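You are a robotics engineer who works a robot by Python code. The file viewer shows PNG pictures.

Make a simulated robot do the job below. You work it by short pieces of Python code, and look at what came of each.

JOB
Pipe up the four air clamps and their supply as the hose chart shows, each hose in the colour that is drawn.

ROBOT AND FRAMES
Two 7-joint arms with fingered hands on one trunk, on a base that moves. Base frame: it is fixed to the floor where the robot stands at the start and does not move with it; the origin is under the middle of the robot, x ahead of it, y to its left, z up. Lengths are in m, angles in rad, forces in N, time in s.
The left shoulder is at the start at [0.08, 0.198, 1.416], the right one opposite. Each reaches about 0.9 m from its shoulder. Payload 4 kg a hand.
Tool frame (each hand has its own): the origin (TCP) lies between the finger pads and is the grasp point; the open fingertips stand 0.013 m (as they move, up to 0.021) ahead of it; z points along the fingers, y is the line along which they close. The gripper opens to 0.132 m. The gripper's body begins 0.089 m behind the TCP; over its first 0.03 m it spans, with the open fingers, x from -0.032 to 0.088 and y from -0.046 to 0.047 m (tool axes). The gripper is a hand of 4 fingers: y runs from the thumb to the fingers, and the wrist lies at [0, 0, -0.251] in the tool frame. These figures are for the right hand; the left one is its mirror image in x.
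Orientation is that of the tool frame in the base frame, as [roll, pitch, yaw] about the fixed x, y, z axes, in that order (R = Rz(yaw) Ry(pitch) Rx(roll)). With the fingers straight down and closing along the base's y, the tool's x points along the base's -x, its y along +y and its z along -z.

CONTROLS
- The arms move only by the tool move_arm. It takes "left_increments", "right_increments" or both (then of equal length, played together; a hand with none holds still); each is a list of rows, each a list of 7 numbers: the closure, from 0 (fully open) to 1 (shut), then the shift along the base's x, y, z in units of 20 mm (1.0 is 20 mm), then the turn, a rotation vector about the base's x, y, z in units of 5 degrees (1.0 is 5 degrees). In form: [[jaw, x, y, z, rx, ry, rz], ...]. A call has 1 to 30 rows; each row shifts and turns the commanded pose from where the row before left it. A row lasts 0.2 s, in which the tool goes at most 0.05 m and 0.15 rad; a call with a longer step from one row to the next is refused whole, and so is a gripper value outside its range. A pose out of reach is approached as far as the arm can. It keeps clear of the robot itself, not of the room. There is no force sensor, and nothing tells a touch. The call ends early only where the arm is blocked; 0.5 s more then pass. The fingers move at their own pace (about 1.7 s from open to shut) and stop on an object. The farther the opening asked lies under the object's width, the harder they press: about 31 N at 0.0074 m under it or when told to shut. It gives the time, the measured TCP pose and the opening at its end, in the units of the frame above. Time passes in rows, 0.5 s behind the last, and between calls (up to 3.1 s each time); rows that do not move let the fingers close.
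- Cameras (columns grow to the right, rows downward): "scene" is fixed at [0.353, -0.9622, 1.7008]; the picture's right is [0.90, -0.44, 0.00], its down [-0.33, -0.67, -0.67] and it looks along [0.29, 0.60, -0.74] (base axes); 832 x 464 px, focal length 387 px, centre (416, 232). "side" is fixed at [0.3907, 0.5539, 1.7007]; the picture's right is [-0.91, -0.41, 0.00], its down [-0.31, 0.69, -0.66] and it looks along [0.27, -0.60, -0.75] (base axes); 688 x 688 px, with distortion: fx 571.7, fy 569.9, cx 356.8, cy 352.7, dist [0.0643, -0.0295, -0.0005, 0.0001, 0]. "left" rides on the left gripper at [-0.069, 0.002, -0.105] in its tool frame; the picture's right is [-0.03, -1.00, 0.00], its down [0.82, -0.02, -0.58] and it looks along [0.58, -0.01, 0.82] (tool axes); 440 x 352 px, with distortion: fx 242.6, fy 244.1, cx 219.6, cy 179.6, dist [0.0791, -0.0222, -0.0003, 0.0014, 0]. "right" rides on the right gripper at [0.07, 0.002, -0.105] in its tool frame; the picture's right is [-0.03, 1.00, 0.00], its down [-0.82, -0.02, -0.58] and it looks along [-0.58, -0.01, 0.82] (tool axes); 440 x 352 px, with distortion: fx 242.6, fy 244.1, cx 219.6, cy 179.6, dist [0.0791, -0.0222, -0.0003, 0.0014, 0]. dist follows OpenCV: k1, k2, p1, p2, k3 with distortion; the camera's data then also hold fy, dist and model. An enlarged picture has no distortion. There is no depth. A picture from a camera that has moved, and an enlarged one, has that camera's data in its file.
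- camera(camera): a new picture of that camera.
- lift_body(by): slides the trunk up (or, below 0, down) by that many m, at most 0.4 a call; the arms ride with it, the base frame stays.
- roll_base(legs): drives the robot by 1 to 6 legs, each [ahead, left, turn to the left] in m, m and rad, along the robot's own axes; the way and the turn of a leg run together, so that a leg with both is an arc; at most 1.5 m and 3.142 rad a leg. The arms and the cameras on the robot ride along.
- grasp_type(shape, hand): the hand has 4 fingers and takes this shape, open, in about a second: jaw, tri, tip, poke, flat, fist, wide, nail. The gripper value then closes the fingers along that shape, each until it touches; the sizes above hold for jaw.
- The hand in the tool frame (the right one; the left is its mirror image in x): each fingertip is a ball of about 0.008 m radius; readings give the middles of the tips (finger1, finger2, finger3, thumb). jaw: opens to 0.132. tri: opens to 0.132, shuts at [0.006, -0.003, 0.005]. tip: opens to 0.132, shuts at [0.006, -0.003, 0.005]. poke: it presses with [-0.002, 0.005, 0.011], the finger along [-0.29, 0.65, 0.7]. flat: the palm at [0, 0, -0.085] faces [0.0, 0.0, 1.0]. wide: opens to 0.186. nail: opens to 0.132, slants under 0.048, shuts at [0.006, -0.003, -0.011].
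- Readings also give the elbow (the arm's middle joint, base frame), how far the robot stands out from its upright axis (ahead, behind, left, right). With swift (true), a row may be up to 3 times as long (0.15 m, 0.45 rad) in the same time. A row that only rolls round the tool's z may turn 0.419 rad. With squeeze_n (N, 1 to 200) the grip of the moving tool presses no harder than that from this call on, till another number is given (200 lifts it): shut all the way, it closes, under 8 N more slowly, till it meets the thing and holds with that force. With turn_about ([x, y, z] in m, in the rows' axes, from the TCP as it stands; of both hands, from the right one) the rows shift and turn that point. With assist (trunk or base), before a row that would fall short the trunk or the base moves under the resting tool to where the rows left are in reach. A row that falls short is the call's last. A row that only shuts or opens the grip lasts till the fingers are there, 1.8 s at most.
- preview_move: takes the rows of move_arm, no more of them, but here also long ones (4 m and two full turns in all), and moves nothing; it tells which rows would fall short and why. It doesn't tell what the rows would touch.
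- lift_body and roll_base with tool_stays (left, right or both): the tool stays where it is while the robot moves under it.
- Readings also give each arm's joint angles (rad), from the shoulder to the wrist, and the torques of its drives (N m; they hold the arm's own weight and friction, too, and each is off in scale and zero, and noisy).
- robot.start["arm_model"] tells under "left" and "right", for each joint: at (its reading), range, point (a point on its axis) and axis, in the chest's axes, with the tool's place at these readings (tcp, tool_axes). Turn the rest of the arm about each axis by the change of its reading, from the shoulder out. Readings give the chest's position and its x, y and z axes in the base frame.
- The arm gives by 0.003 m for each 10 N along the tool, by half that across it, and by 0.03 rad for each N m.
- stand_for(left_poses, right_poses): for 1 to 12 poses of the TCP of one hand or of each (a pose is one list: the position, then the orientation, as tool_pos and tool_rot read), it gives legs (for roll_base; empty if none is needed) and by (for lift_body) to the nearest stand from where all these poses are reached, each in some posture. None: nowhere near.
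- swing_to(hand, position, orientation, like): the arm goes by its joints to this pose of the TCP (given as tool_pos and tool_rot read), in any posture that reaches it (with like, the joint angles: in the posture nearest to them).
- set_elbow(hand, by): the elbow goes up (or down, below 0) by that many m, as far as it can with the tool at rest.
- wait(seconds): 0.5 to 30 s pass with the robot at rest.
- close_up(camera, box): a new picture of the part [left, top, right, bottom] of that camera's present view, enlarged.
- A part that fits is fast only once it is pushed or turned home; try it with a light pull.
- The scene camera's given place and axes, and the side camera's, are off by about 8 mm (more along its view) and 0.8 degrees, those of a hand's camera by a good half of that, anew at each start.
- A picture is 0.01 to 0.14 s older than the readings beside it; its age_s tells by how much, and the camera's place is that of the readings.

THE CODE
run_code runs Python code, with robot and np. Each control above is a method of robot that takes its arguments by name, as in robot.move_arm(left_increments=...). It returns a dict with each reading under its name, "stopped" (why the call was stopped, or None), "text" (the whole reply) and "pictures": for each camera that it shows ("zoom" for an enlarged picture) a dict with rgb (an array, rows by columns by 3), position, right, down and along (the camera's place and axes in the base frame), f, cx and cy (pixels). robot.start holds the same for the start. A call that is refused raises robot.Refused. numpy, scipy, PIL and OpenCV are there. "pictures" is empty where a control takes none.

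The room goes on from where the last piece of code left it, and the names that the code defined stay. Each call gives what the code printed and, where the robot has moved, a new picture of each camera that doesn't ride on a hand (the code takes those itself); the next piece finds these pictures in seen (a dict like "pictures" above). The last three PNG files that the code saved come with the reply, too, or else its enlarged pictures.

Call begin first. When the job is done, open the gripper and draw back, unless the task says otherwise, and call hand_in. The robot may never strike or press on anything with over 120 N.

Request:
begin()

```text
The code runs in /workdir/runs/start0.
time: 0.0
left_tool_pos: [0.3868, 0.0318, 0.9864]
left_tool_rot: [3.141, -0.003, 3.141]
left_gripper_width: 0.132
left_shape: jaw
left_fingertips: [[-0.0175, 0.0737, 0.0054], [0.0184, 0.0733, 0.0047], [0.0173, -0.0741, 0.005], [-0.0184, -0.0737, 0.0041]]
left_joint angles: [-0.496, -0.394, 0.972, 1.438, 1.986, 2.709, -2.231]
left_joint torques: [-0.35, 6.88, 12.14, 6.12, -0.11, 0.03, -0.26]
left_elbow: [0.1281, 0.1666, 1.1407]
right_tool_pos: [0.334, -0.3156, 0.9865]
right_tool_rot: [3.141, -0.002, -3.141]
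right_gripper_width: 0.1317
right_shape: jaw
right_fingertips: [[0.0177, 0.0743, 0.0056], [-0.0181, 0.0732, 0.0048], [-0.0178, -0.0743, 0.0051], [0.0176, -0.0741, 0.0049]]
right_joint angles: [0.436, -0.761, 1.164, 1.566, 2.089, 2.585, 0.084]
right_joint torques: [0.56, 4.08, 10.65, 6.74, 0.01, 0.18, 0.15]
right_elbow: [0.0647, -0.1908, 1.1545]
trunk travel left (down, up): [-0.825, 0.015]
robot x, y, heading: [-0.0015, -0.0005, 0.001]
stands out: [0.482, 0.275, 0.305, 0.398]
chest position: [-0.0, -0.0011, 1.4159]
chest axes: [[1.0, 0.0, -0.0011], [0.0, 1.0, 0.0005], [0.0011, -0.0005, 1.0]]
at 0 s; pictures: scene, side
```

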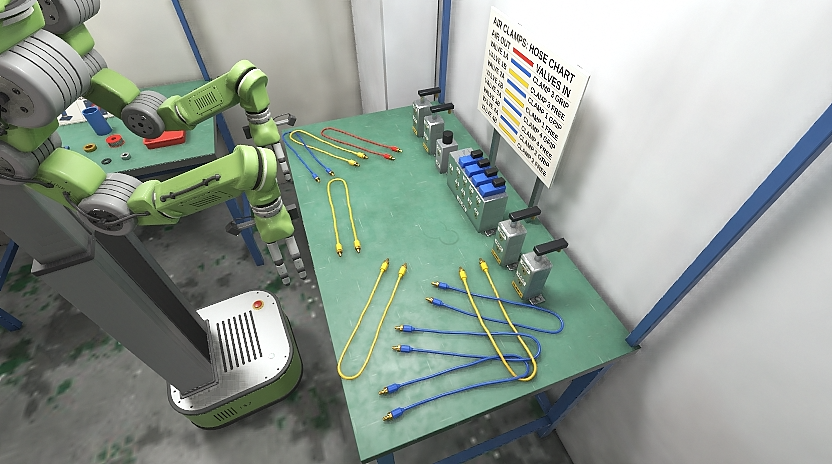

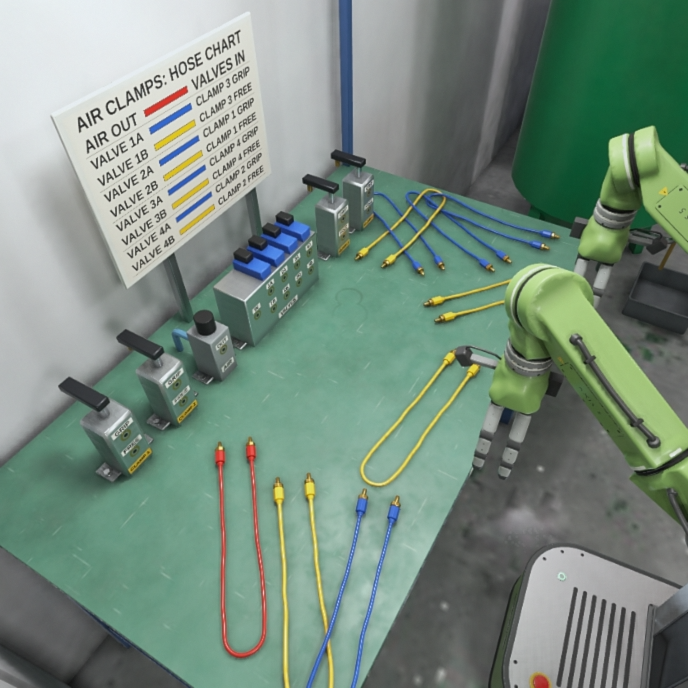

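```python
print(robot.start.keys())
print(robot.start['arm_model'])
print({k:{a:(b if a!='rgb' else b.shape) for a,b in v.items()} for k,v in robot.start['pictures'].items()})
from PIL import Image
def save(p,name):
    Image.fromarray(p['rgb']).save(name)
r=robot.close_up(camera='side',box=[40,0,300,300]); save(r['pictures']['zoom'],'a.png')
print({a:(b if a!='rgb' else b.shape) for a,b in r['pictures']['zoom'].items()})
r=robot.close_up(camera='side',box=[200,140,400,360]); save(r['pictures']['zoom'],'b.png')
r=robot.close_up(camera='side',box=[50,290,260,500]); save(r['pictures']['zoom'],'c.png')
```

```text
dict_keys(['stopped', 'text', 'time', 'left_tool_pos', 'left_tool_rot', 'left_gripper_width', 'left_shape', 'left_fingertips', 'left_joint angles', 'left_joint torques', 'left_elbow', 'right_tool_pos', 'right_tool_rot', 'right_gripper_width', 'right_shape', 'right_fingertips', 'right_joint angles', 'right_joint torques', 'right_elbow', 'trunk travel left (down, up)', 'robot x, y, heading', 'stands out', 'chest position', 'chest axes', 'pictures', 'arm_model'])
{'left': {'at': [-0.4955, -0.39497, 0.97232, 1.4385, 1.98549, 2.70823, -2.2314], 'range': [[-1.8675, 1.8675], [-1.15192, 2.16421], [-0.45379, 1.65806], [0.03491, 2.56563], [-2.86234, 2.86234], [-2.86234, 2.86234], [-3.00197, 3.00197]], 'point': [[0.0784, 0.1983, 0.1002], [0.0785, 0.1982, 0.0001], [0.0218, 0.2289, -0.155], [0.1291, 0.1709, -0.2759], [0.2203, 0.1216, -0.2662], [0.3849, 0.0326, -0.1767], [0.385, 0.0326, -0.2467]], 'axis': [[-0.0011, 0.0005, 1.0], [-0.4754, -0.8798, -0.0001], [-0.4754, -0.8798, -0.0001], [-0.4754, -0.8798, -0.0001], [-0.7936, 0.4289, -0.4316], [-0.532, 0.684, 0.4991], [-0.0013, 0.0006, 1.0]], 'slides': [False, False, False, False, False, False, False], 'tcp': [0.3853, 0.0325, -0.428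], 'tool_axes': [[-1.0, -0.0001, -0.0013], [-0.0001, 1.0, -0.0006], [0.0013, -0.0006, -1.0]]}, 'right': {'at': [0.43546, -0.76079, 1.16396, 1.56469, 2.08933, 2.58553, 0.08308], 'range': [[-1.8675, 1.8675], [-1.15192, 2.16421], [-0.45379, 1.65806], [0.03491, 2.56563], [-2.86234, 2.86234], [-2.86234, 2.86234], [-3.00197, 3.00197]], 'point': [[0.0784, -0.1968, 0.1004], [0.0785, -0.1968, 0.0003], [-0.0264, -0.148, -0.1215], [0.0636, -0.1899, -0.2617], [0.1578, -0.2338, -0.257], [0.3312, -0.3144, -0.1765], [0.3313, -0.3145, -0.2465]], 'axis': [[0.0011, -0.0005, -1.0], [-0.4219, -0.9067, 0.0], [-0.4219, -0.9067, 0.0], [-0.4219, -0.9067, 0.0], [0.8357, -0.3888, 0.3879], [0.8635, 0.0716, -0.4992], [0.0012, -0.0005, -1.0]], 'slides': [False, False, False, False, False, False, False], 'tcp': [0.3315, -0.3146, -0.4279], 'tool_axes': [[-1.0, -0.0001, -0.0012], [-0.0001, 1.0, -0.0005], [0.0012, -0.0005, -1.0]]}}
{'scene': {'position': array([ 0.353 , -0.9622,  1.7008]), 'right': array([ 0.8974, -0.4412,  0.    ]), 'down': array([-0.3283, -0.6677, -0.6681]), 'along': array([ 0.2948,  0.5995, -0.7441]), 'f': 387.2, 'cx': 416.0, 'cy': 232.0, 'age_s': 0.122, 'rgb': (464, 832, 3)}, 'right': {'position': array([ 0.2648, -0.3129,  1.0925]), 'right': array([0.0246, 0.9997, 0.0021]), 'down': array([ 0.8164, -0.0213,  0.577 ]), 'along': array([ 0.5769, -0.0125, -0.8167]), 'f': 242.6, 'cx': 219.6, 'cy': 179.6, 'fy': 244.1, 'dist': array([ 0.0791, -0.0222, -0.0003,  0.0014,  0.    ]), 'model': 'radial', 'age_s': 0.122, 'rgb': (352, 440, 3)}, 'left': {'position': array([0.4583, 0.0335, 1.0923]), 'right': array([ 0.0245, -0.9997, -0.002 ]), 'down': array([-0.8157, -0.0211,  0.578 ]), 'along': array([-0.5778, -0.0125, -0.816 ]), 'f': 242.6, 'cx': 219.6, 'cy': 179.6, 'fy': 244.1, 'dist': array([ 0.0791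, -0.0222, -0.0003,  0.0014,  0.    ]), 'model': 'radial', 'age_s': 0.127, 'rgb': (352, 440, 3)}, 'side': {'position': array([0.3907, 0.5539, 1.7007]), 'right': array([-0.9123, -0.4096,  0.    ]), 'down': array([-0.3084,  0.6868, -0.6581]), 'along': array([ 0.2696, -0.6004, -0.7529]), 'f': 571.7, 'cx': 356.8, 'cy': 352.7, 'fy': 569.9, 'dist': array([ 0.0643, -0.0295, -0.0005,  0.0001,  0.    ]), 'model': 'radial', 'age_s': 0.115, 'rgb': (688, 688, 3)}}
{'position': array([0.3907, 0.5539, 1.7007]), 'right': array([-0.9123, -0.4096,  0.    ]), 'down': array([-0.3084,  0.6868, -0.6581]), 'along': array([ 0.2696, -0.6004, -0.7529]), 'f': 1334.8, 'cx': 772.6, 'cy': 809.1, 'age_s': 0.115, 'rgb': (688, 688, 3)}
at 0 s; pictures: a.png, b.png, c.png
```

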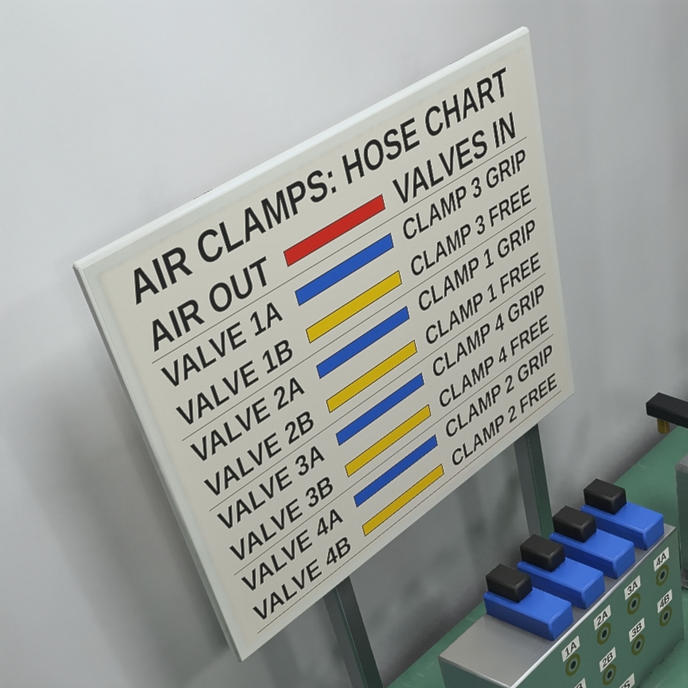

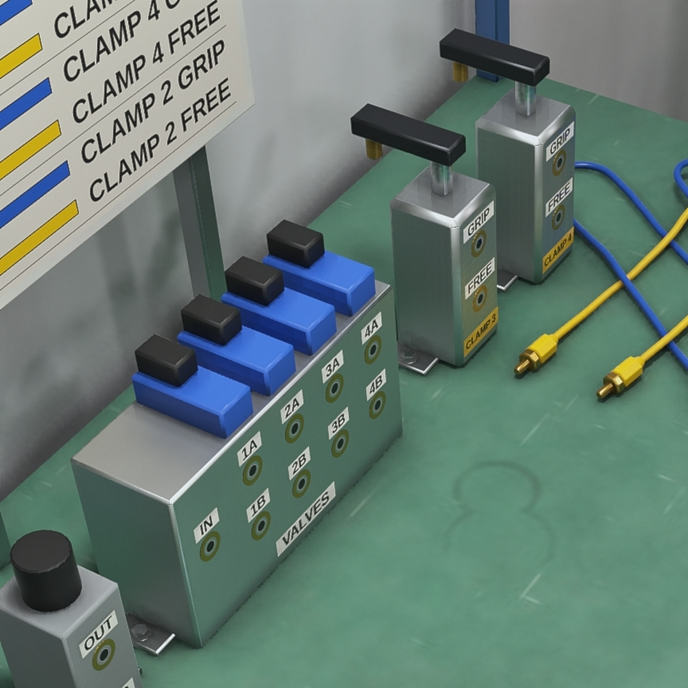

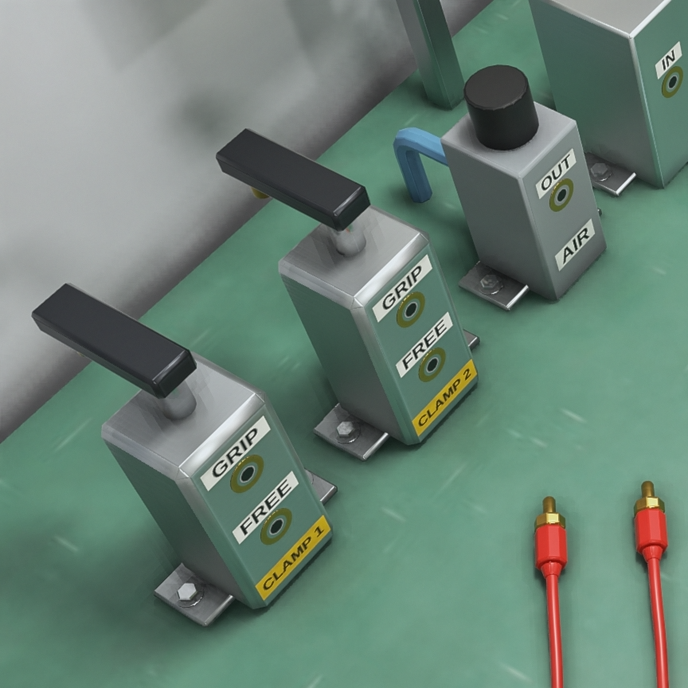

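```python
import cv2
from scipy.spatial.transform import Rotation as Rot
def zoom(cam,box,name=None):
    p=robot.close_up(camera=cam,box=box)['pictures']['zoom']
    if name: save(p,name)
    return p
za=zoom('scene',[320,230,590,440],'a.png')
zb=zoom('scene',[260,90,470,270],'b.png')
zc=zoom('side',[190,410,440,688],'c.png')
```

```text
at 0 s; pictures: a.png, b.png, c.png
```

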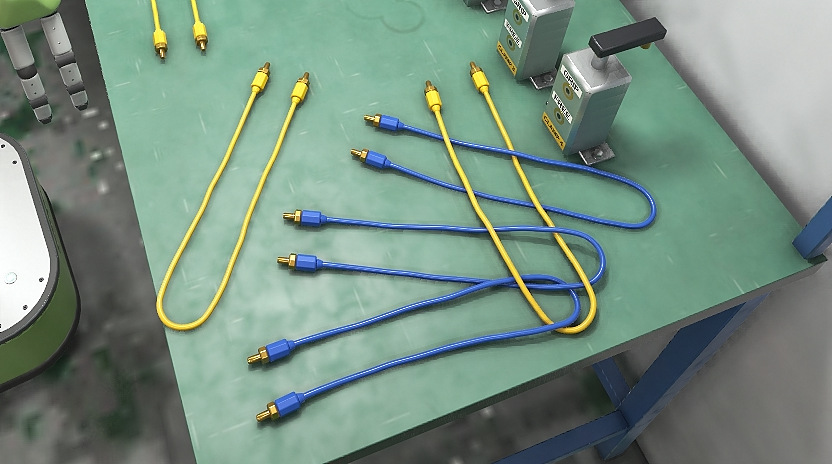

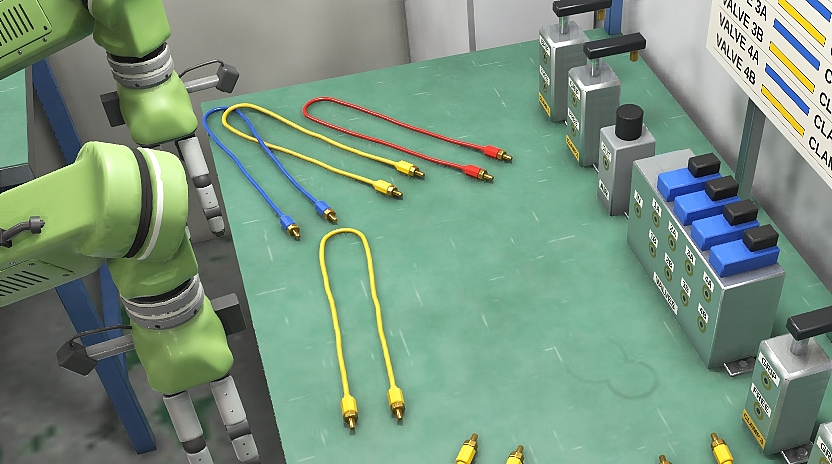

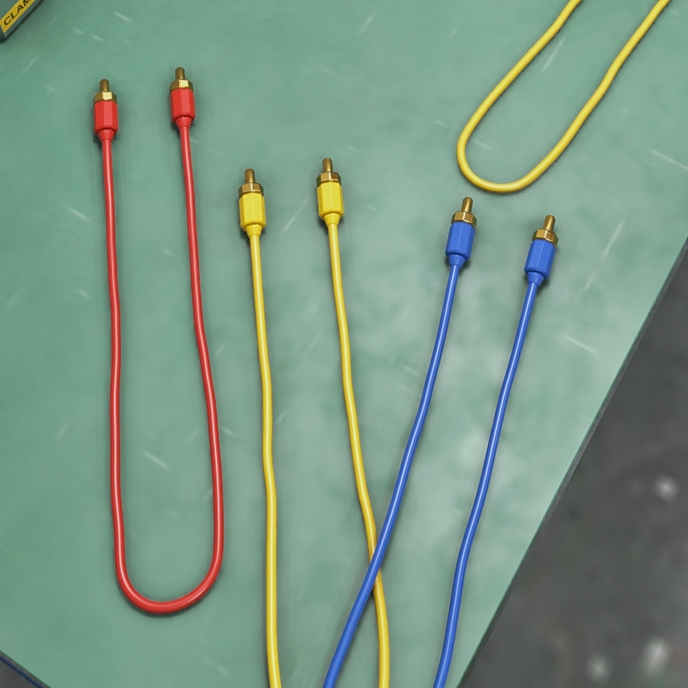

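```python
def K(p):
    return np.array([[p['f'],0,p['cx']],[0,p.get('fy',p['f']),p['cy']],[0,0,1.]])
def Rc(p): return np.array([p['right'],p['down'],p['along']],float)
def ray(p,uv):
    uv=np.array(uv,float).reshape(-1,1,2)
    d=p.get('dist',None)
    n=cv2.undistortPointsIter(uv,K(p),np.array(d,float) if d is not None else np.zeros(5),None,None,(3,50,1e-9)).reshape(-1,2)
    v=np.c_[n,np.ones(len(n))]@Rc(p)
    v/=np.linalg.norm(v,axis=1)[:,None]
    return v[0] if len(v)==1 else v
def proj(p,X):
    X=np.array(X,float).reshape(-1,3)
    c=(X-p['position'])@Rc(p).T
    d=p.get('dist',None)
    uv,_=cv2.projectPoints(c,np.zeros(3),np.zeros(3),K(p),np.array(d,float) if d is not None else np.zeros(5))
    uv=uv.reshape(-1,2)
    return uv[0] if len(uv)==1 else uv
def onplane(p,uv,val,ax=2):
    v=ray(p,uv); o=np.array(p['position'])
    if v.ndim==1: return o+v*(val-o[ax])/v[ax]
    return o+v*((val-o[ax])/v[:,ax])[:,None]
def tri(obs):
    A=np.zeros((3,3));b=np.zeros(3);L=[]
    for p,uv in obs:
        v=ray(p,uv);M=np.eye(3)-np.outer(v,v);A+=M;b+=M@p['position'];L.append((M,p['position']))
    X=np.linalg.solve(A,b)
    return X,[float(np.linalg.norm(M@(X-o))) for M,o in L]
np.set_printoptions(precision=4,suppress=True,linewidth=160)
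s1=zoom('scene',[400,80,530,220],'a.png')
s2=zoom('scene',[440,170,580,310],'b.png')
d1=zoom('side',[200,140,400,360])
d2=zoom('side',[50,290,260,500])
print(s1['rgb'].shape)
```

```text
(464, 832, 3)
at 0 s; pictures: a.png, b.png
```

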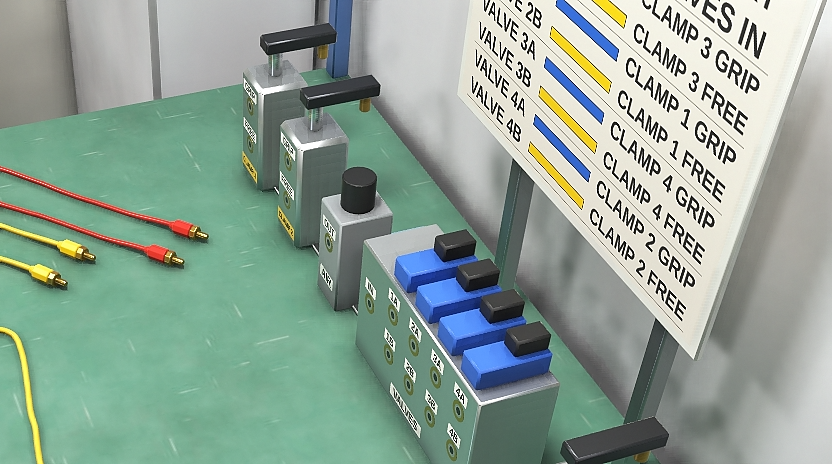

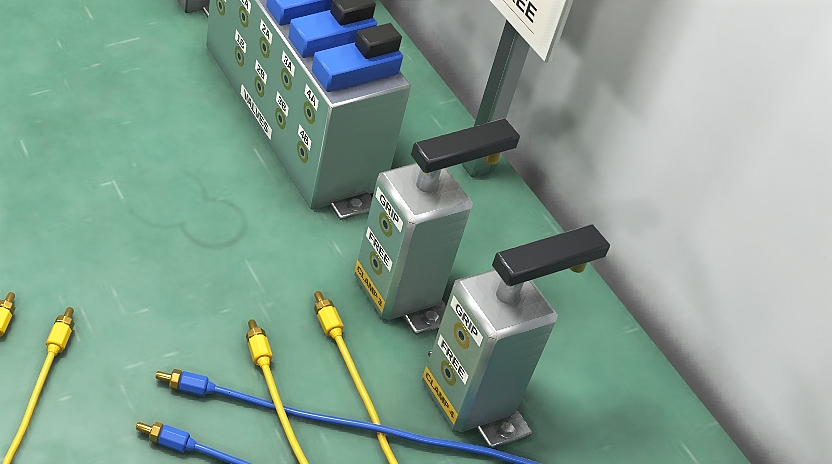

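```python
obs={
'C1G':[(s1,(250,104)),(d2,(247,474))],
'C1F':[(s1,(251,143)),(d2,(276,526))],
'C2G':[(s1,(288,161)),(d2,(411,309))],
'C2F':[(s1,(288,200)),(d2,(432,365))],
'OUT':[(s1,(329,242)),(d2,(561,194))],
'IN':[(s1,(370,303)),(d1,(210,546))],
'1A':[(s1,(393,314)),(d1,(252,470))],
'1B':[(s1,(389,354)),(d1,(261,526))],
'2A':[(s1,(414,345)),(d1,(294,428))],
'2B':[(s1,(409,384)),(d1,(301,484))],
'3A':[(s1,(436,377)),(d1,(334,388))],
'3B':[(s1,(430,416)),(d1,(340,443))],
'4A':[(s1,(458,410)),(d1,(373,349))],
'4B':[(s1,(452,449)),(d1,(378,404))],
'C3G':[(s2,(386,224)),(d1,(479,243))],
'C3F':[(s2,(376,264)),(d1,(480,298))],
'C4G':[(s2,(462,335)),(d1,(560,163))],
'C4F':[(s2,(449,373)),(d1,(559,217))],
'tipY1':[(s2,(317,292)),(d1,(517,375))],
'tipY2':[(s2,(251,321)),(d1,(600,397))],
'tipR1':[(s1,(208,237)),(d2,(548,497))],
'tipR2':[(s1,(184,264)),(d2,(647,483))],
'corner':[(s2,(312,208)),(d1,(403,433))],
}
P0={}
for k,o in obs.items():
    X,e=tri(o);P0[k]=X;print(k,X,np.round(e,4))
```

```text
C1G [0.9406 0.2377 0.9072] [0.0027 0.0027]
C1F [0.9415 0.2368 0.8561] [0.0028 0.0028]
C2G [0.9286 0.1172 0.9056] [0.0033 0.0033]
C2F [0.9294 0.1169 0.8546] [0.003 0.003]
OUT [ 0.9163 -0.0025  0.8808] [0.0034 0.0034]
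IN [ 0.905  -0.1092  0.8807] [0.0031 0.0031]
1A [ 0.8997 -0.1596  0.9061] [0.0031 0.0031]
1B [ 0.8996 -0.16    0.8554] [0.0031 0.0031]
2A [ 0.8949 -0.207   0.9058] [0.0032 0.0032]
2B [ 0.8948 -0.2066  0.8557] [0.0031 0.0031]
3A [ 0.8901 -0.2539  0.9056] [0.0031 0.0031]
3B [ 0.8896 -0.2539  0.8562] [0.0032 0.0032]
4A [ 0.8843 -0.3005  0.9066] [0.0032 0.0032]
4B [ 0.8842 -0.301   0.857 ] [0.0029 0.0029]
C3G [ 0.8696 -0.4417  0.9066] [0.003 0.003]
C3F [ 0.8695 -0.4423  0.856 ] [0.0036 0.0036]
C4G [ 0.8566 -0.5612  0.9068] [0.0025 0.0025]
C4F [ 0.8566 -0.5617  0.8569] [0.0028 0.0028]
tipY1 [ 0.8297 -0.4198  0.8127] [0.0023 0.0023]
tipY2 [ 0.7617 -0.4218  0.813 ] [0.0025 0.0025]
tipR1 [0.8427 0.1447 0.8141] [0.0039 0.0039]
tipR2 [0.7986 0.1134 0.8122] [0.0039 0.0039]
corner [ 0.8821 -0.33    0.8075] [0.0023 0.0023]
at 0 s; pictures: none, as the robot has not moved
```

```python
def ortho(p,z=0.81,xr=(0.35,1.1),yr=(-0.9,0.6),res=0.0015):
    xs=np.arange(xr[1],xr[0],-res); ys=np.arange(yr[1],yr[0],-res)
    Xg,Yg=np.meshgrid(xs,ys,indexing='ij')
    P=np.c_[Xg.ravel(),Yg.ravel(),np.full(Xg.size,z)]
    c=(P-p['position'])@Rc(p).T
    x=c[:,0]/c[:,2];y=c[:,1]/c[:,2]
    d=p.get('dist',None)
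    if d is not None:
        r2=x*x+y*y;k=1+d[0]*r2+d[1]*r2*r2
        bad=r2>2
        x,y=x*k+2*d[2]*x*y+d[3]*(r2+2*x*x),y*k+d[2]*(r2+2*y*y)+2*d[3]*x*y
        x[bad]=100
    u=p['f']*x+p['cx'];v=p.get('fy',p['f'])*y+p['cy']
    u[c[:,2]<=0]=-100
    im=cv2.remap(p['rgb'],u.reshape(Xg.shape).astype(np.float32),v.reshape(Xg.shape).astype(np.float32),cv2.INTER_CUBIC)
    return im
def grid(im,xr,yr,res,step=0.1):
    im=im.copy()
    for x in np.arange(np.ceil(xr[0]/step)*step,xr[1],step):
        r=int(round((xr[1]-x)/res)); 
        ov=im.copy();cv2.line(ov,(0,r),(im.shape[1],r),(255,255,255),1);im=cv2.addWeighted(ov,0.3,im,0.7,0);cv2.putText(im,'%.2f'%x,(0,r-2),0,0.4,(255,0,255),1)
    for y in np.arange(np.ceil(yr[0]/step)*step,yr[1],step):
        c=int(round((yr[1]-y)/res)); 
        ov=im.copy();cv2.line(ov,(c,0),(c,im.shape[0]),(255,255,255),1);im=cv2.addWeighted(ov,0.3,im,0.7,0);cv2.putText(im,'%.2f'%y,(c+2,12),0,0.4,(255,0,255),1)
    return im
def top(p,name,z=0.81,xr=(0.3,1.1),yr=(-0.95,0.6),res=0.0013,step=0.1):
    im=grid(ortho(p,z,xr,yr,res),xr,yr,res,step);Image.fromarray(im).save(name)
S=robot.start['pictures']
top(S['scene'],'a.png');top(S['side'],'b.png')
```

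```text
at 0 s; pictures: a.png, b.png
```

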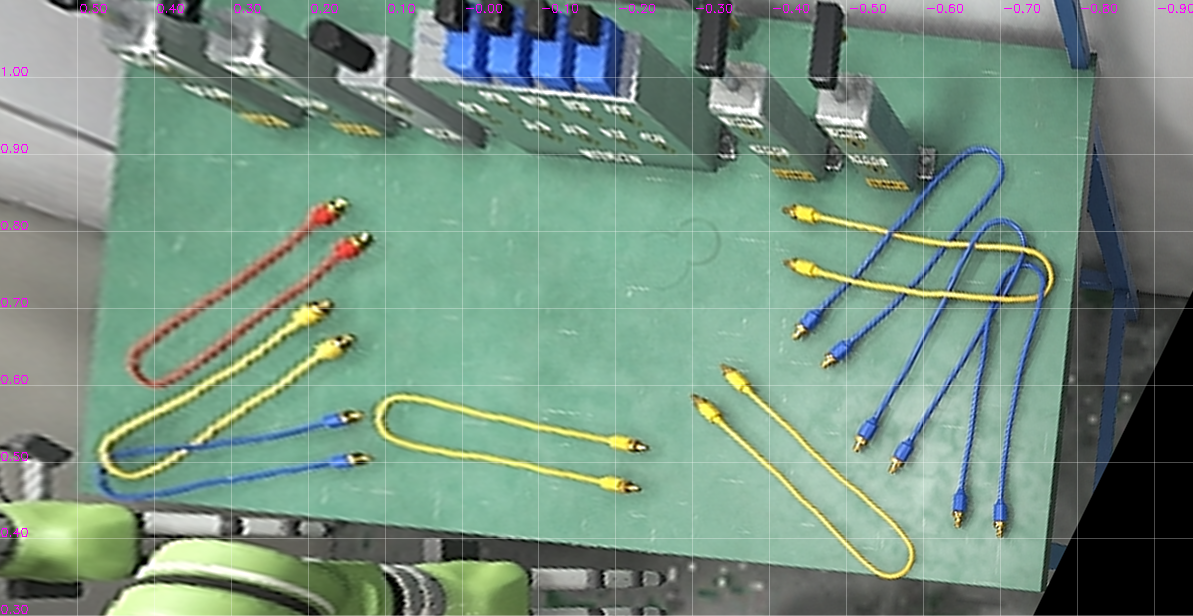

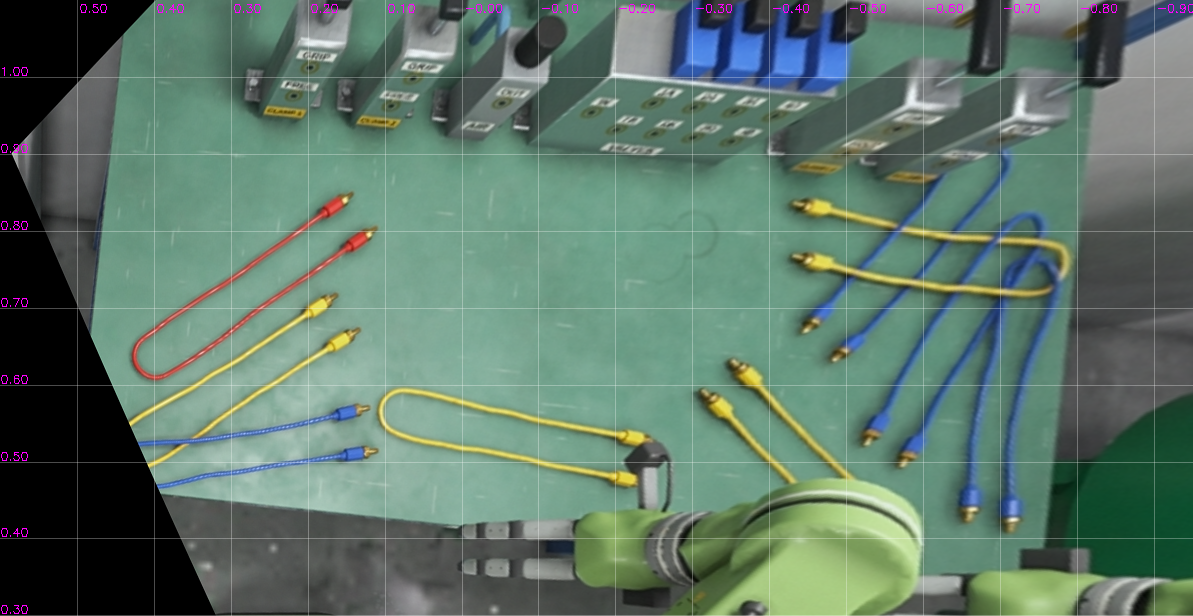

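```python
import time,datetime
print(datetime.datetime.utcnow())
def cam(c,name=None,scale=1):
    p=robot.camera(camera=c)['pictures'][c]
    if name:
        im=Image.fromarray(p['rgb'])
        if scale!=1: im=im.resize((im.width*scale,im.height*scale),Image.LANCZOS)
        im.save(name)
    return p
Z=[0,0,0,0,0,0]
ims=[]
for sh in ['tri','tip','nail']:
    r=robot.grasp_type(shape=sh,hand='right')
    print(sh,r['right_gripper_width'],r['right_fingertips'])
    row=[cam('right')['rgb']]
    for c in [0.7,0.88]:
        r=robot.move_arm(right_increments=[[c]+Z])
        print(c,r['right_gripper_width'],r['right_fingertips'],r['time'])
        row.append(cam('right')['rgb'])
    ims.append(np.hstack(row))
Image.fromarray(np.vstack(ims)).save('a.png')
print(r['text'])
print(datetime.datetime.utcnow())
```

```text
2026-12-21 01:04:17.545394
tri 0.1317 [[0.0177, 0.0743, 0.0056], [-0.0181, 0.0732, 0.0048], [-0.0178, -0.0743, 0.0051], [0.0176, -0.0741, 0.0049]]
0.7 0.0389 [[0.0184, 0.0269, 0.0055], [-0.0181, 0.0276, 0.0054], [-0.0177, -0.0269, 0.0053], [0.0177, -0.0285, 0.0046]] 4.0
0.88 0.016 [[0.0179, 0.0156, 0.0053], [-0.0179, 0.0159, 0.0048], [-0.0179, -0.015, 0.0056], [0.018, -0.0162, 0.0052]] 5.5
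tip 0.123 [[0.0179, 0.073, 0.0063], [-0.0183, 0.0732, 0.0063], [-0.0186, -0.0735, 0.0064], [0.0179, -0.073, 0.0062]]
0.7 0.0404 [[0.0178, 0.027, 0.0045], [-0.0183, 0.0273, 0.0049], [-0.0179, -0.0269, 0.0046], [0.018, -0.0278, 0.0049]] 8.9
0.88 0.0142 [[0.0181, 0.0146, 0.0053], [-0.0179, 0.0145, 0.0046], [-0.0183, -0.0154, 0.005], [0.018, -0.0155, 0.0052]] 10.3
nail 0.1244 [[0.018, 0.0715, 0.0063], [-0.0182, 0.0733, 0.0063], [-0.0185, -0.0726, 0.0054], [0.0182, -0.0728, 0.0059]]
0.7 0.0387 [[0.0186, 0.0267, -0.011], [-0.0174, 0.0268, -0.0112], [-0.0184, -0.027, -0.0106], [0.0183, -0.0275, -0.0118]] 13.8
0.88 0.013 [[0.0181, 0.0152, -0.0112], [-0.0183, 0.0152, -0.0107], [-0.0183, -0.0146, -0.011], [0.0175, -0.0172, -0.0108]] 15.6
time: 15.6
left_tool_pos: [0.3869, 0.0318, 0.9868]
left_tool_rot: [3.141, -0.003, 3.141]
left_gripper_width: 0.132
left_shape: jaw
left_fingertips: [[-0.0175, 0.0737, 0.0054], [0.0184, 0.0733, 0.0047], [0.0173, -0.0741, 0.005], [-0.0184, -0.0737, 0.0041]]
left_joint angles: [-0.496, -0.394, 0.976, 1.435, 1.983, 2.712, -2.234]
left_joint torques: [-0.38, 6.87, 12.27, 6.08, -0.1, 0.02, -0.25]
left_elbow: [0.1287, 0.1693, 1.1388]
right_tool_pos: [0.3327, -0.3147, 0.988]
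right_tool_rot: [3.14, -0.002, -3.141]
right_gripper_width: 0.013
right_shape: nail
right_fingertips: [[0.0181, 0.0152, -0.0112], [-0.0183, 0.0152, -0.0107], [-0.0183, -0.0146, -0.011], [0.0175, -0.0172, -0.0108]]
right_joint angles: [0.435, -0.766, 1.169, 1.566, 2.086, 2.59, 0.08]
right_joint torques: [0.51, 3.93, 10.65, 6.75, 0.0, 0.21, 0.16]
right_elbow: [0.0661, -0.1913, 1.1535]
right joints allow a turn about the tool's z of: [3.142, 0.0]
trunk travel left (down, up): [-0.825, 0.015]
robot x, y, heading: [-0.0015, -0.0005, 0.001]
stands out: [0.482, 0.275, 0.305, 0.384]
chest position: [-0.0, -0.0011, 1.4159]
chest axes: [[1.0, 0.0, -0.0011], [0.0, 1.0, 0.0005], [0.0011, -0.0005, 1.0]]
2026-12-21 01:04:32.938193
at 16 s; pictures: scene, side, a.png
```

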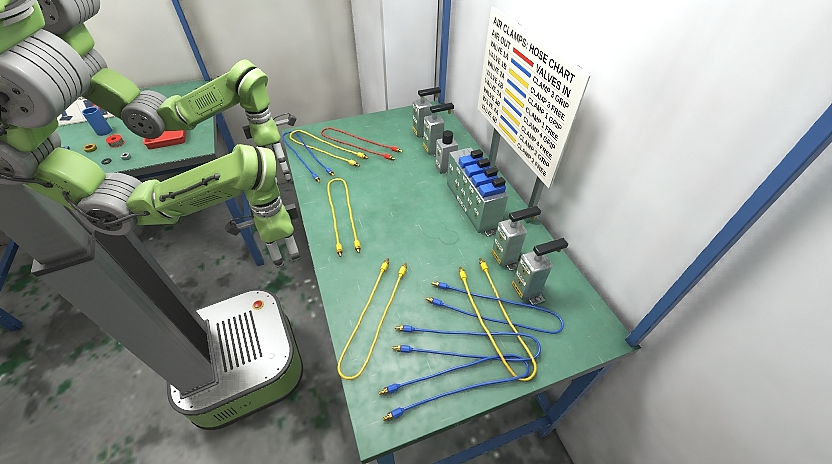

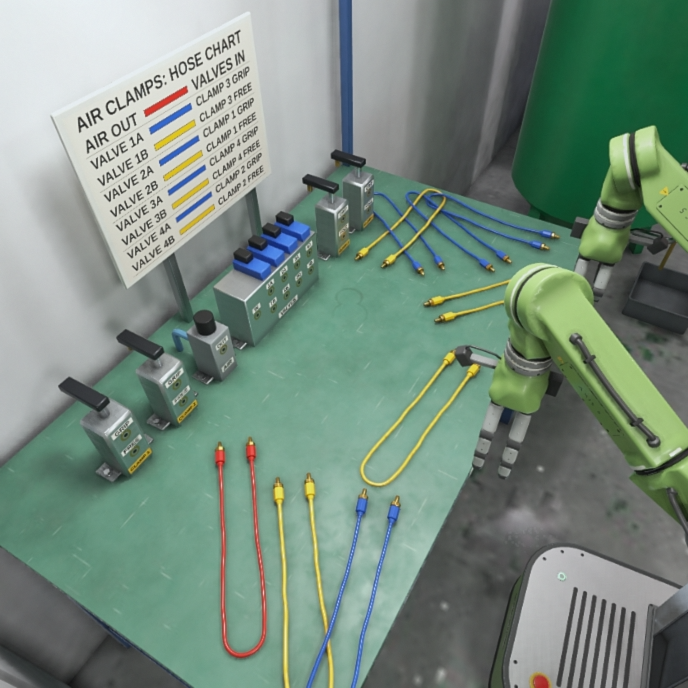

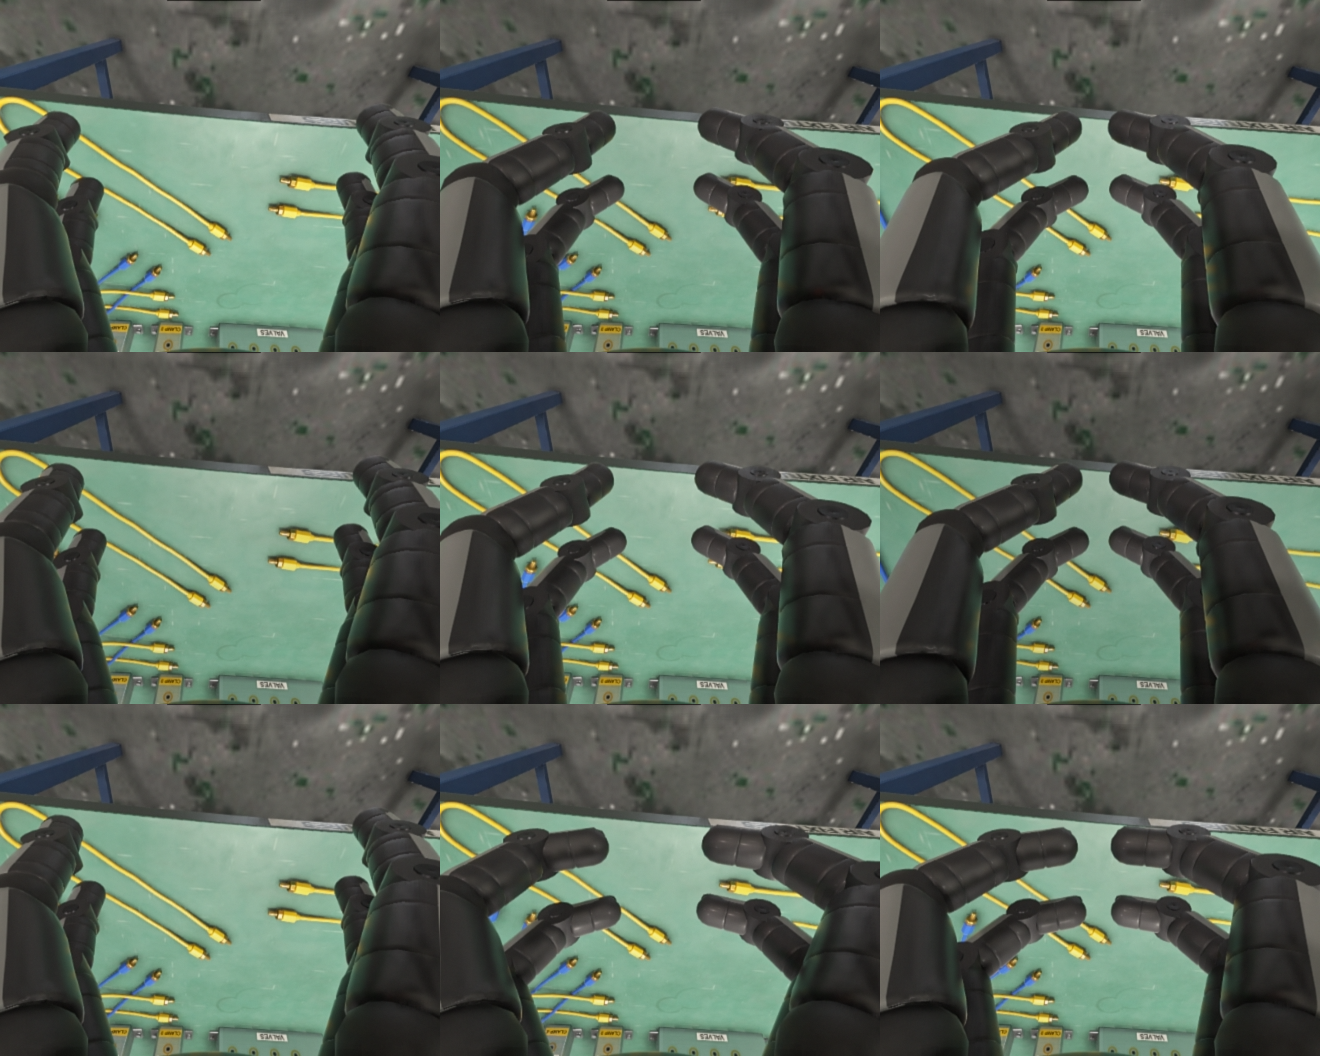

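```python
from scipy.optimize import least_squares
AM=robot.start['arm_model']
last=r
def upd(r):
    global last
    last=r
    if r.get('stopped'): print('STOPPED:',r['stopped'])
    return r
def rpy(R): return Rot.from_matrix(R).as_euler('xyz')
def pose(h,r=None):
    r=r or last
    return np.array(r[h+'_tool_pos'],float),Rot.from_euler('xyz',r[h+'_tool_rot']).as_matrix()
def fk(h,q,all=False):
    m=AM[h];T=np.eye(4);pts=[]
    for i in range(7):
        a=np.array(m['axis'][i]);a=a/np.linalg.norm(a);p=np.array(m['point'][i])
        pts.append(T[:3,:3]@p+T[:3,3])
        Ri=Rot.from_rotvec(a*(q[i]-m['at'][i])).as_matrix();Ti=np.eye(4);Ti[:3,:3]=Ri;Ti[:3,3]=p-Ri@p
        T=T@Ti
    P=T[:3,:3]@np.array(m['tcp'])+T[:3,3];R=T[:3,:3]@np.array(m['tool_axes']).T
    return (P,R,pts) if all else (P,R)
def chest(r=None):
    r=r or last
    return np.array(r['chest position']),np.array(r['chest axes']).T
def ik(h,P,R,q0,ch=None,w=0.003):
    cp,cR=ch or chest()
    Pl=cR.T@(P-cp);Rl=cR.T@R
    lo,hi=np.array(AM[h]['range']).T
    q0=np.clip(q0,lo+0.021,hi-0.021)
    def f(q):
        p,r_=fk(h,q)
        return np.r_[p-Pl,0.3*Rot.from_matrix(r_@Rl.T).as_rotvec(),w*(q-q0)]
    s=least_squares(f,q0,bounds=(lo+0.02,hi-0.02),max_nfev=60)
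    return s.x,np.linalg.norm(s.fun[:6])
def toolR(h,yaw,tilt=0.0):
    # plug axis (forward) at 'yaw'; hand leans back by tilt; camera on the rear side
    f=np.array([np.cos(yaw),np.sin(yaw),0]);dn=np.array([0,0,-1.])
    z=np.cos(tilt)*dn+np.sin(tilt)*f
    fx=np.cos(tilt)*f-np.sin(tilt)*dn
    x=-fx if h=='right' else fx
    return np.c_[x,np.cross(z,x),z]
print(fk('right',last['right_joint angles']),pose('right'))
r=upd(robot.grasp_type(shape='jaw',hand='right'))
r=upd(robot.move_arm(left_increments=[[0.88]+Z],right_increments=[[0.88]+Z]))
print(r['right_fingertips'],r['left_fingertips'])
zoom('side',[430,330,580,490],'a.png');zoom('scene',[215,180,335,295],'b.png');cam('left','c.png',2)
```

```text
(array([ 0.3307, -0.314 , -0.427 ]), array([[-1.    , -0.0001,  0.0006],
       [-0.0001,  1.    ,  0.0001],
       [-0.0006,  0.0001, -1.    ]])) (array([ 0.3327, -0.3147,  0.988 ]), array([[-1.    , -0.0006, -0.002 ],
       [-0.0006,  1.    ,  0.0016],
       [ 0.002 ,  0.0016, -1.    ]]))
[[0.0181, 0.0157, 0.0061], [-0.0177, 0.0143, 0.0047], [-0.0171, -0.0152, 0.0051], [0.0177, -0.0159, 0.0052]] [[-0.0183, 0.0153, 0.0058], [0.0175, 0.0147, 0.0044], [0.0185, -0.0144, 0.0051], [-0.0169, -0.0157, 0.0046]]
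at 20 s; pictures: scene, side, a.png, b.png, c.png
```

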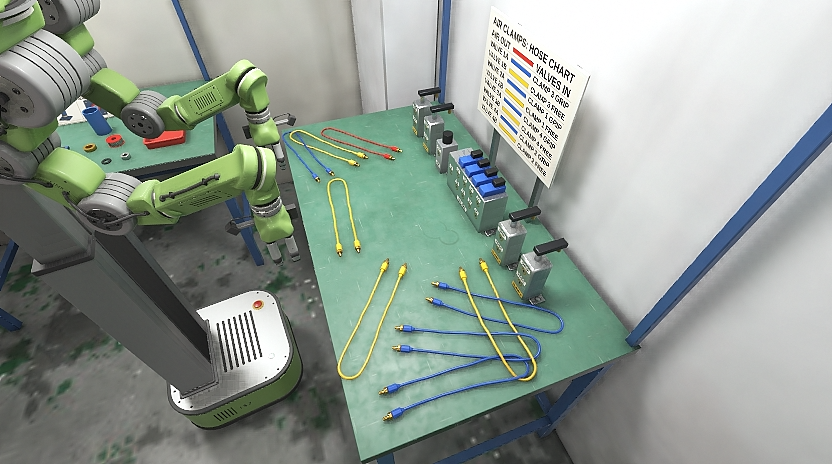

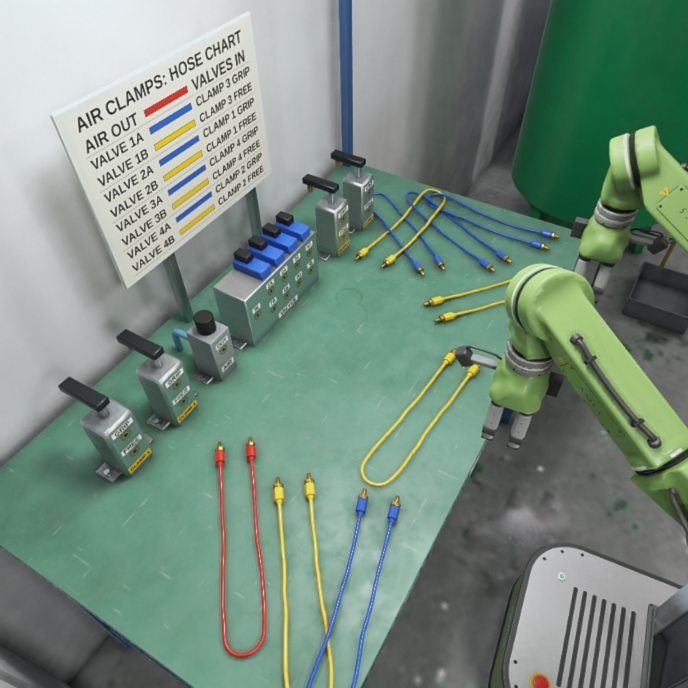

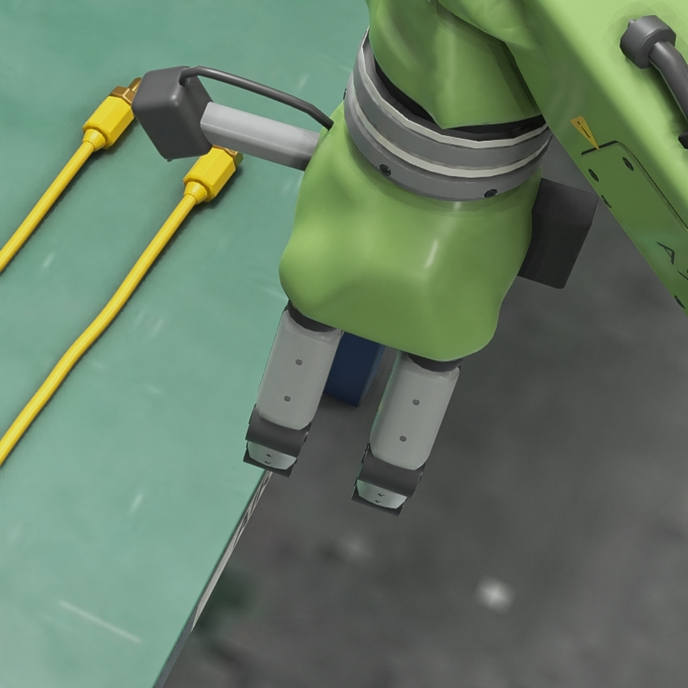

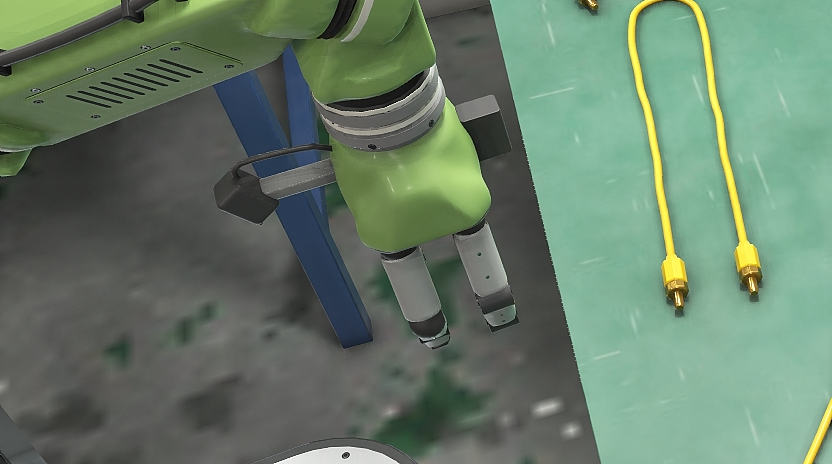

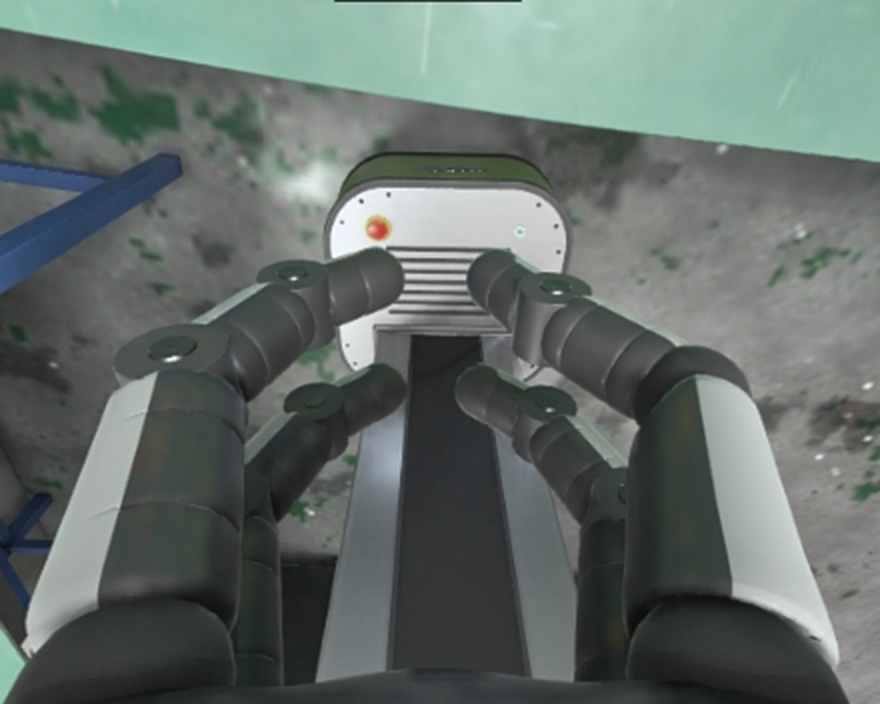

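```python
JAW={'left':0.88,'right':0.88}
def rows_to(h,P,R,jaw=None,step=0.03,astep=0.12,frm=None,nmin=1):
    p0,R0=frm or pose(h)
    if R is None:R=R0
    if P is None:P=p0
    jaw=JAW[h] if jaw is None else jaw
    d=np.array(P)-p0; w=Rot.from_matrix(R@R0.T).as_rotvec()
    n=max(nmin,int(np.ceil(np.linalg.norm(d)/step)),int(np.ceil(np.linalg.norm(w)/astep)))
    return [[jaw]+list(d/n/0.02)+list(np.degrees(w)/n/5)]*n
def play(h,rows,**kw):
    for i in range(0,len(rows),30):
        r=upd(robot.move_arm(**{h+'_increments':[list(map(float,x)) for x in rows[i:i+30]]},**kw))
        if r['stopped']: break
    JAW[h]=rows[-1][0]
    return r
def prev(h,rows):
    return robot.preview_move(**{h+'_increments':[list(map(float,x)) for x in rows]})
def go(h,P=None,R=None,jaw=None,step=0.03,astep=0.12,quiet=False,**kw):
    r=play(h,rows_to(h,P,R,jaw,step,astep),**kw)
    p,Rm=pose(h)
    if not quiet:
        print(h,'at',p,'err',(p-P)*1000 if P is not None else None,'rot err',np.degrees(Rot.from_matrix(Rm@R.T).as_rotvec()) if R is not None else None,'q',last[h+'_joint angles'])
    return r
P=np.array([0.50,-0.20,0.90]);R=toolR('right',np.radians(-10))
print(prev('right',rows_to('right',P,R))['text'])
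go('right',np.array([0.50,-0.20,0.98]),R,jaw=0.3)
go('right',P,R)
p=cam('right','a.png',2)
print(p['position'],p['along'])
```

```text
every row is in reach
right fingertips at the last pose, as now bent (base frame): [[0.485, -0.182, 0.894], [0.52, -0.189, 0.894], [0.515, -0.219, 0.894], [0.479, -0.213, 0.894]]
right at [ 0.5004 -0.1996  0.9808] err [0.4 0.4 0.8] rot err [-0.0261 -0.3445  0.054 ] q [0.005, -0.099, 0.827, 1.241, 2.096, 2.576, 0.695]
right at [ 0.4983 -0.2     0.8981] err [-1.7  0.  -1.9] rot err [-0.0407  0.2979  0.226 ] q [0.003, -0.014, 0.538, 1.264, 2.332, 2.251, 0.929]
[ 0.4331 -0.1863  1.006 ] [ 0.5598 -0.1145 -0.8206]
at 23 s; pictures: scene, side, a.png
```

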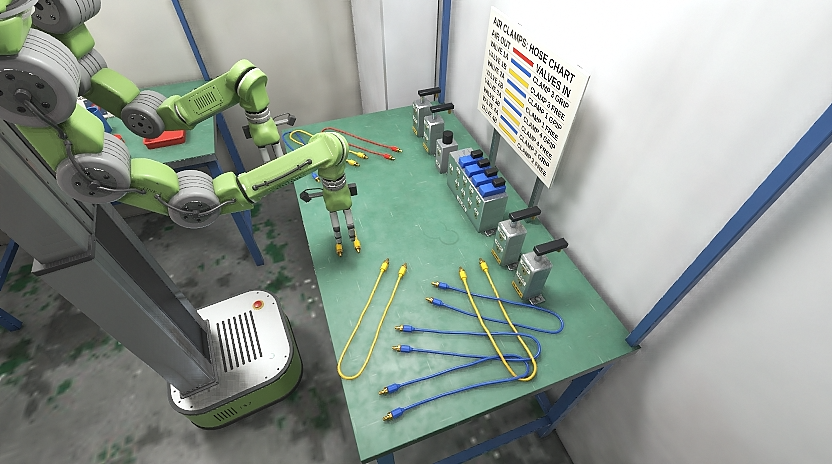

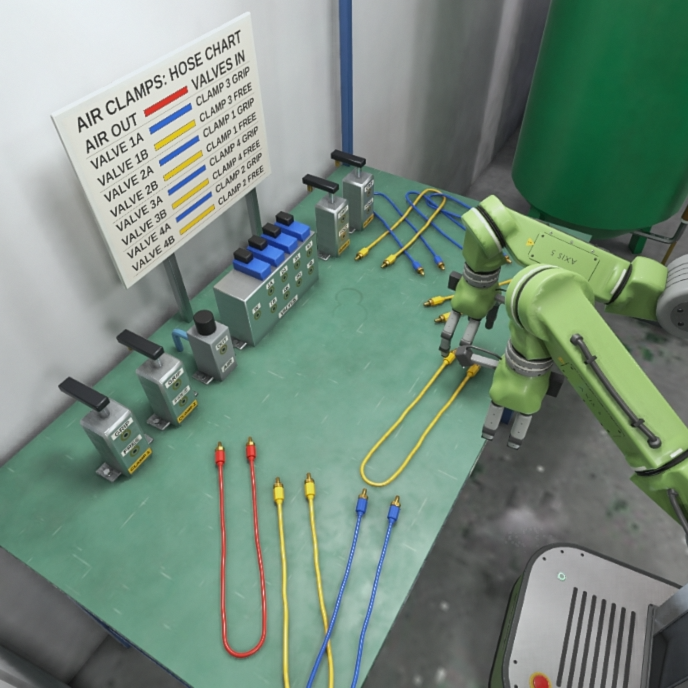

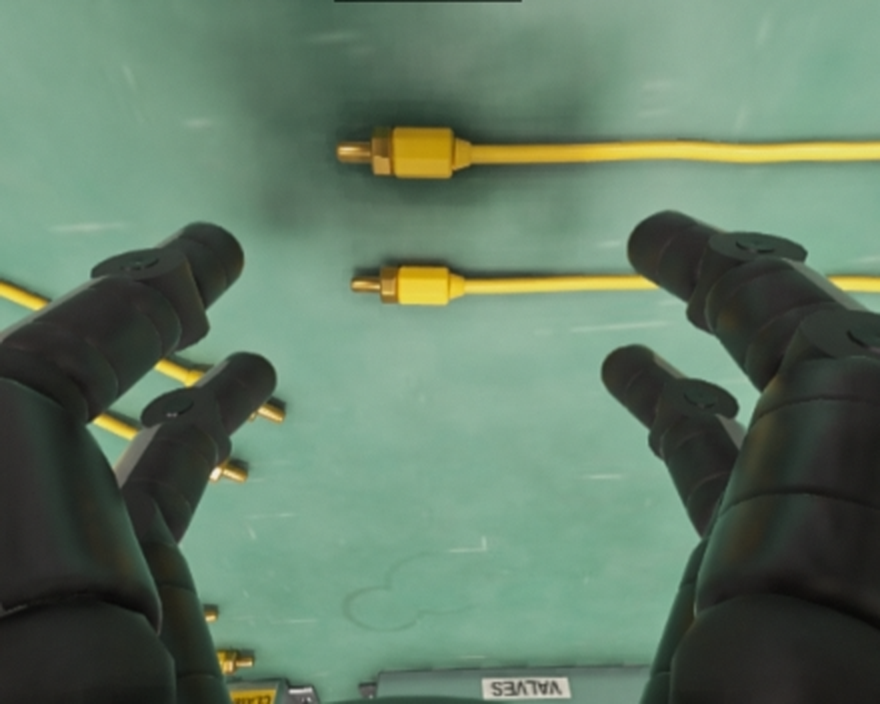

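```python
z1=zoom('right',[160,45,250,117],'a.png')
print(z1['rgb'].shape,z1['f'])
def topz(p,c,half=0.045,res=0.00012,z=0.814):
    xr=(c[0]-half,c[0]+half);yr=(c[1]-half,c[1]+half)
    return grid(ortho(p,z,xr,yr,res),xr,yr,res,0.01)
c=onplane(p,(205,76),0.814);print(c)
Image.fromarray(topz(z1,c)).save('b.png')
```

```text
(351, 440, 3) 1195.7
[ 0.4713 -0.2056  0.814 ]
at 23 s; pictures: a.png, b.png
```

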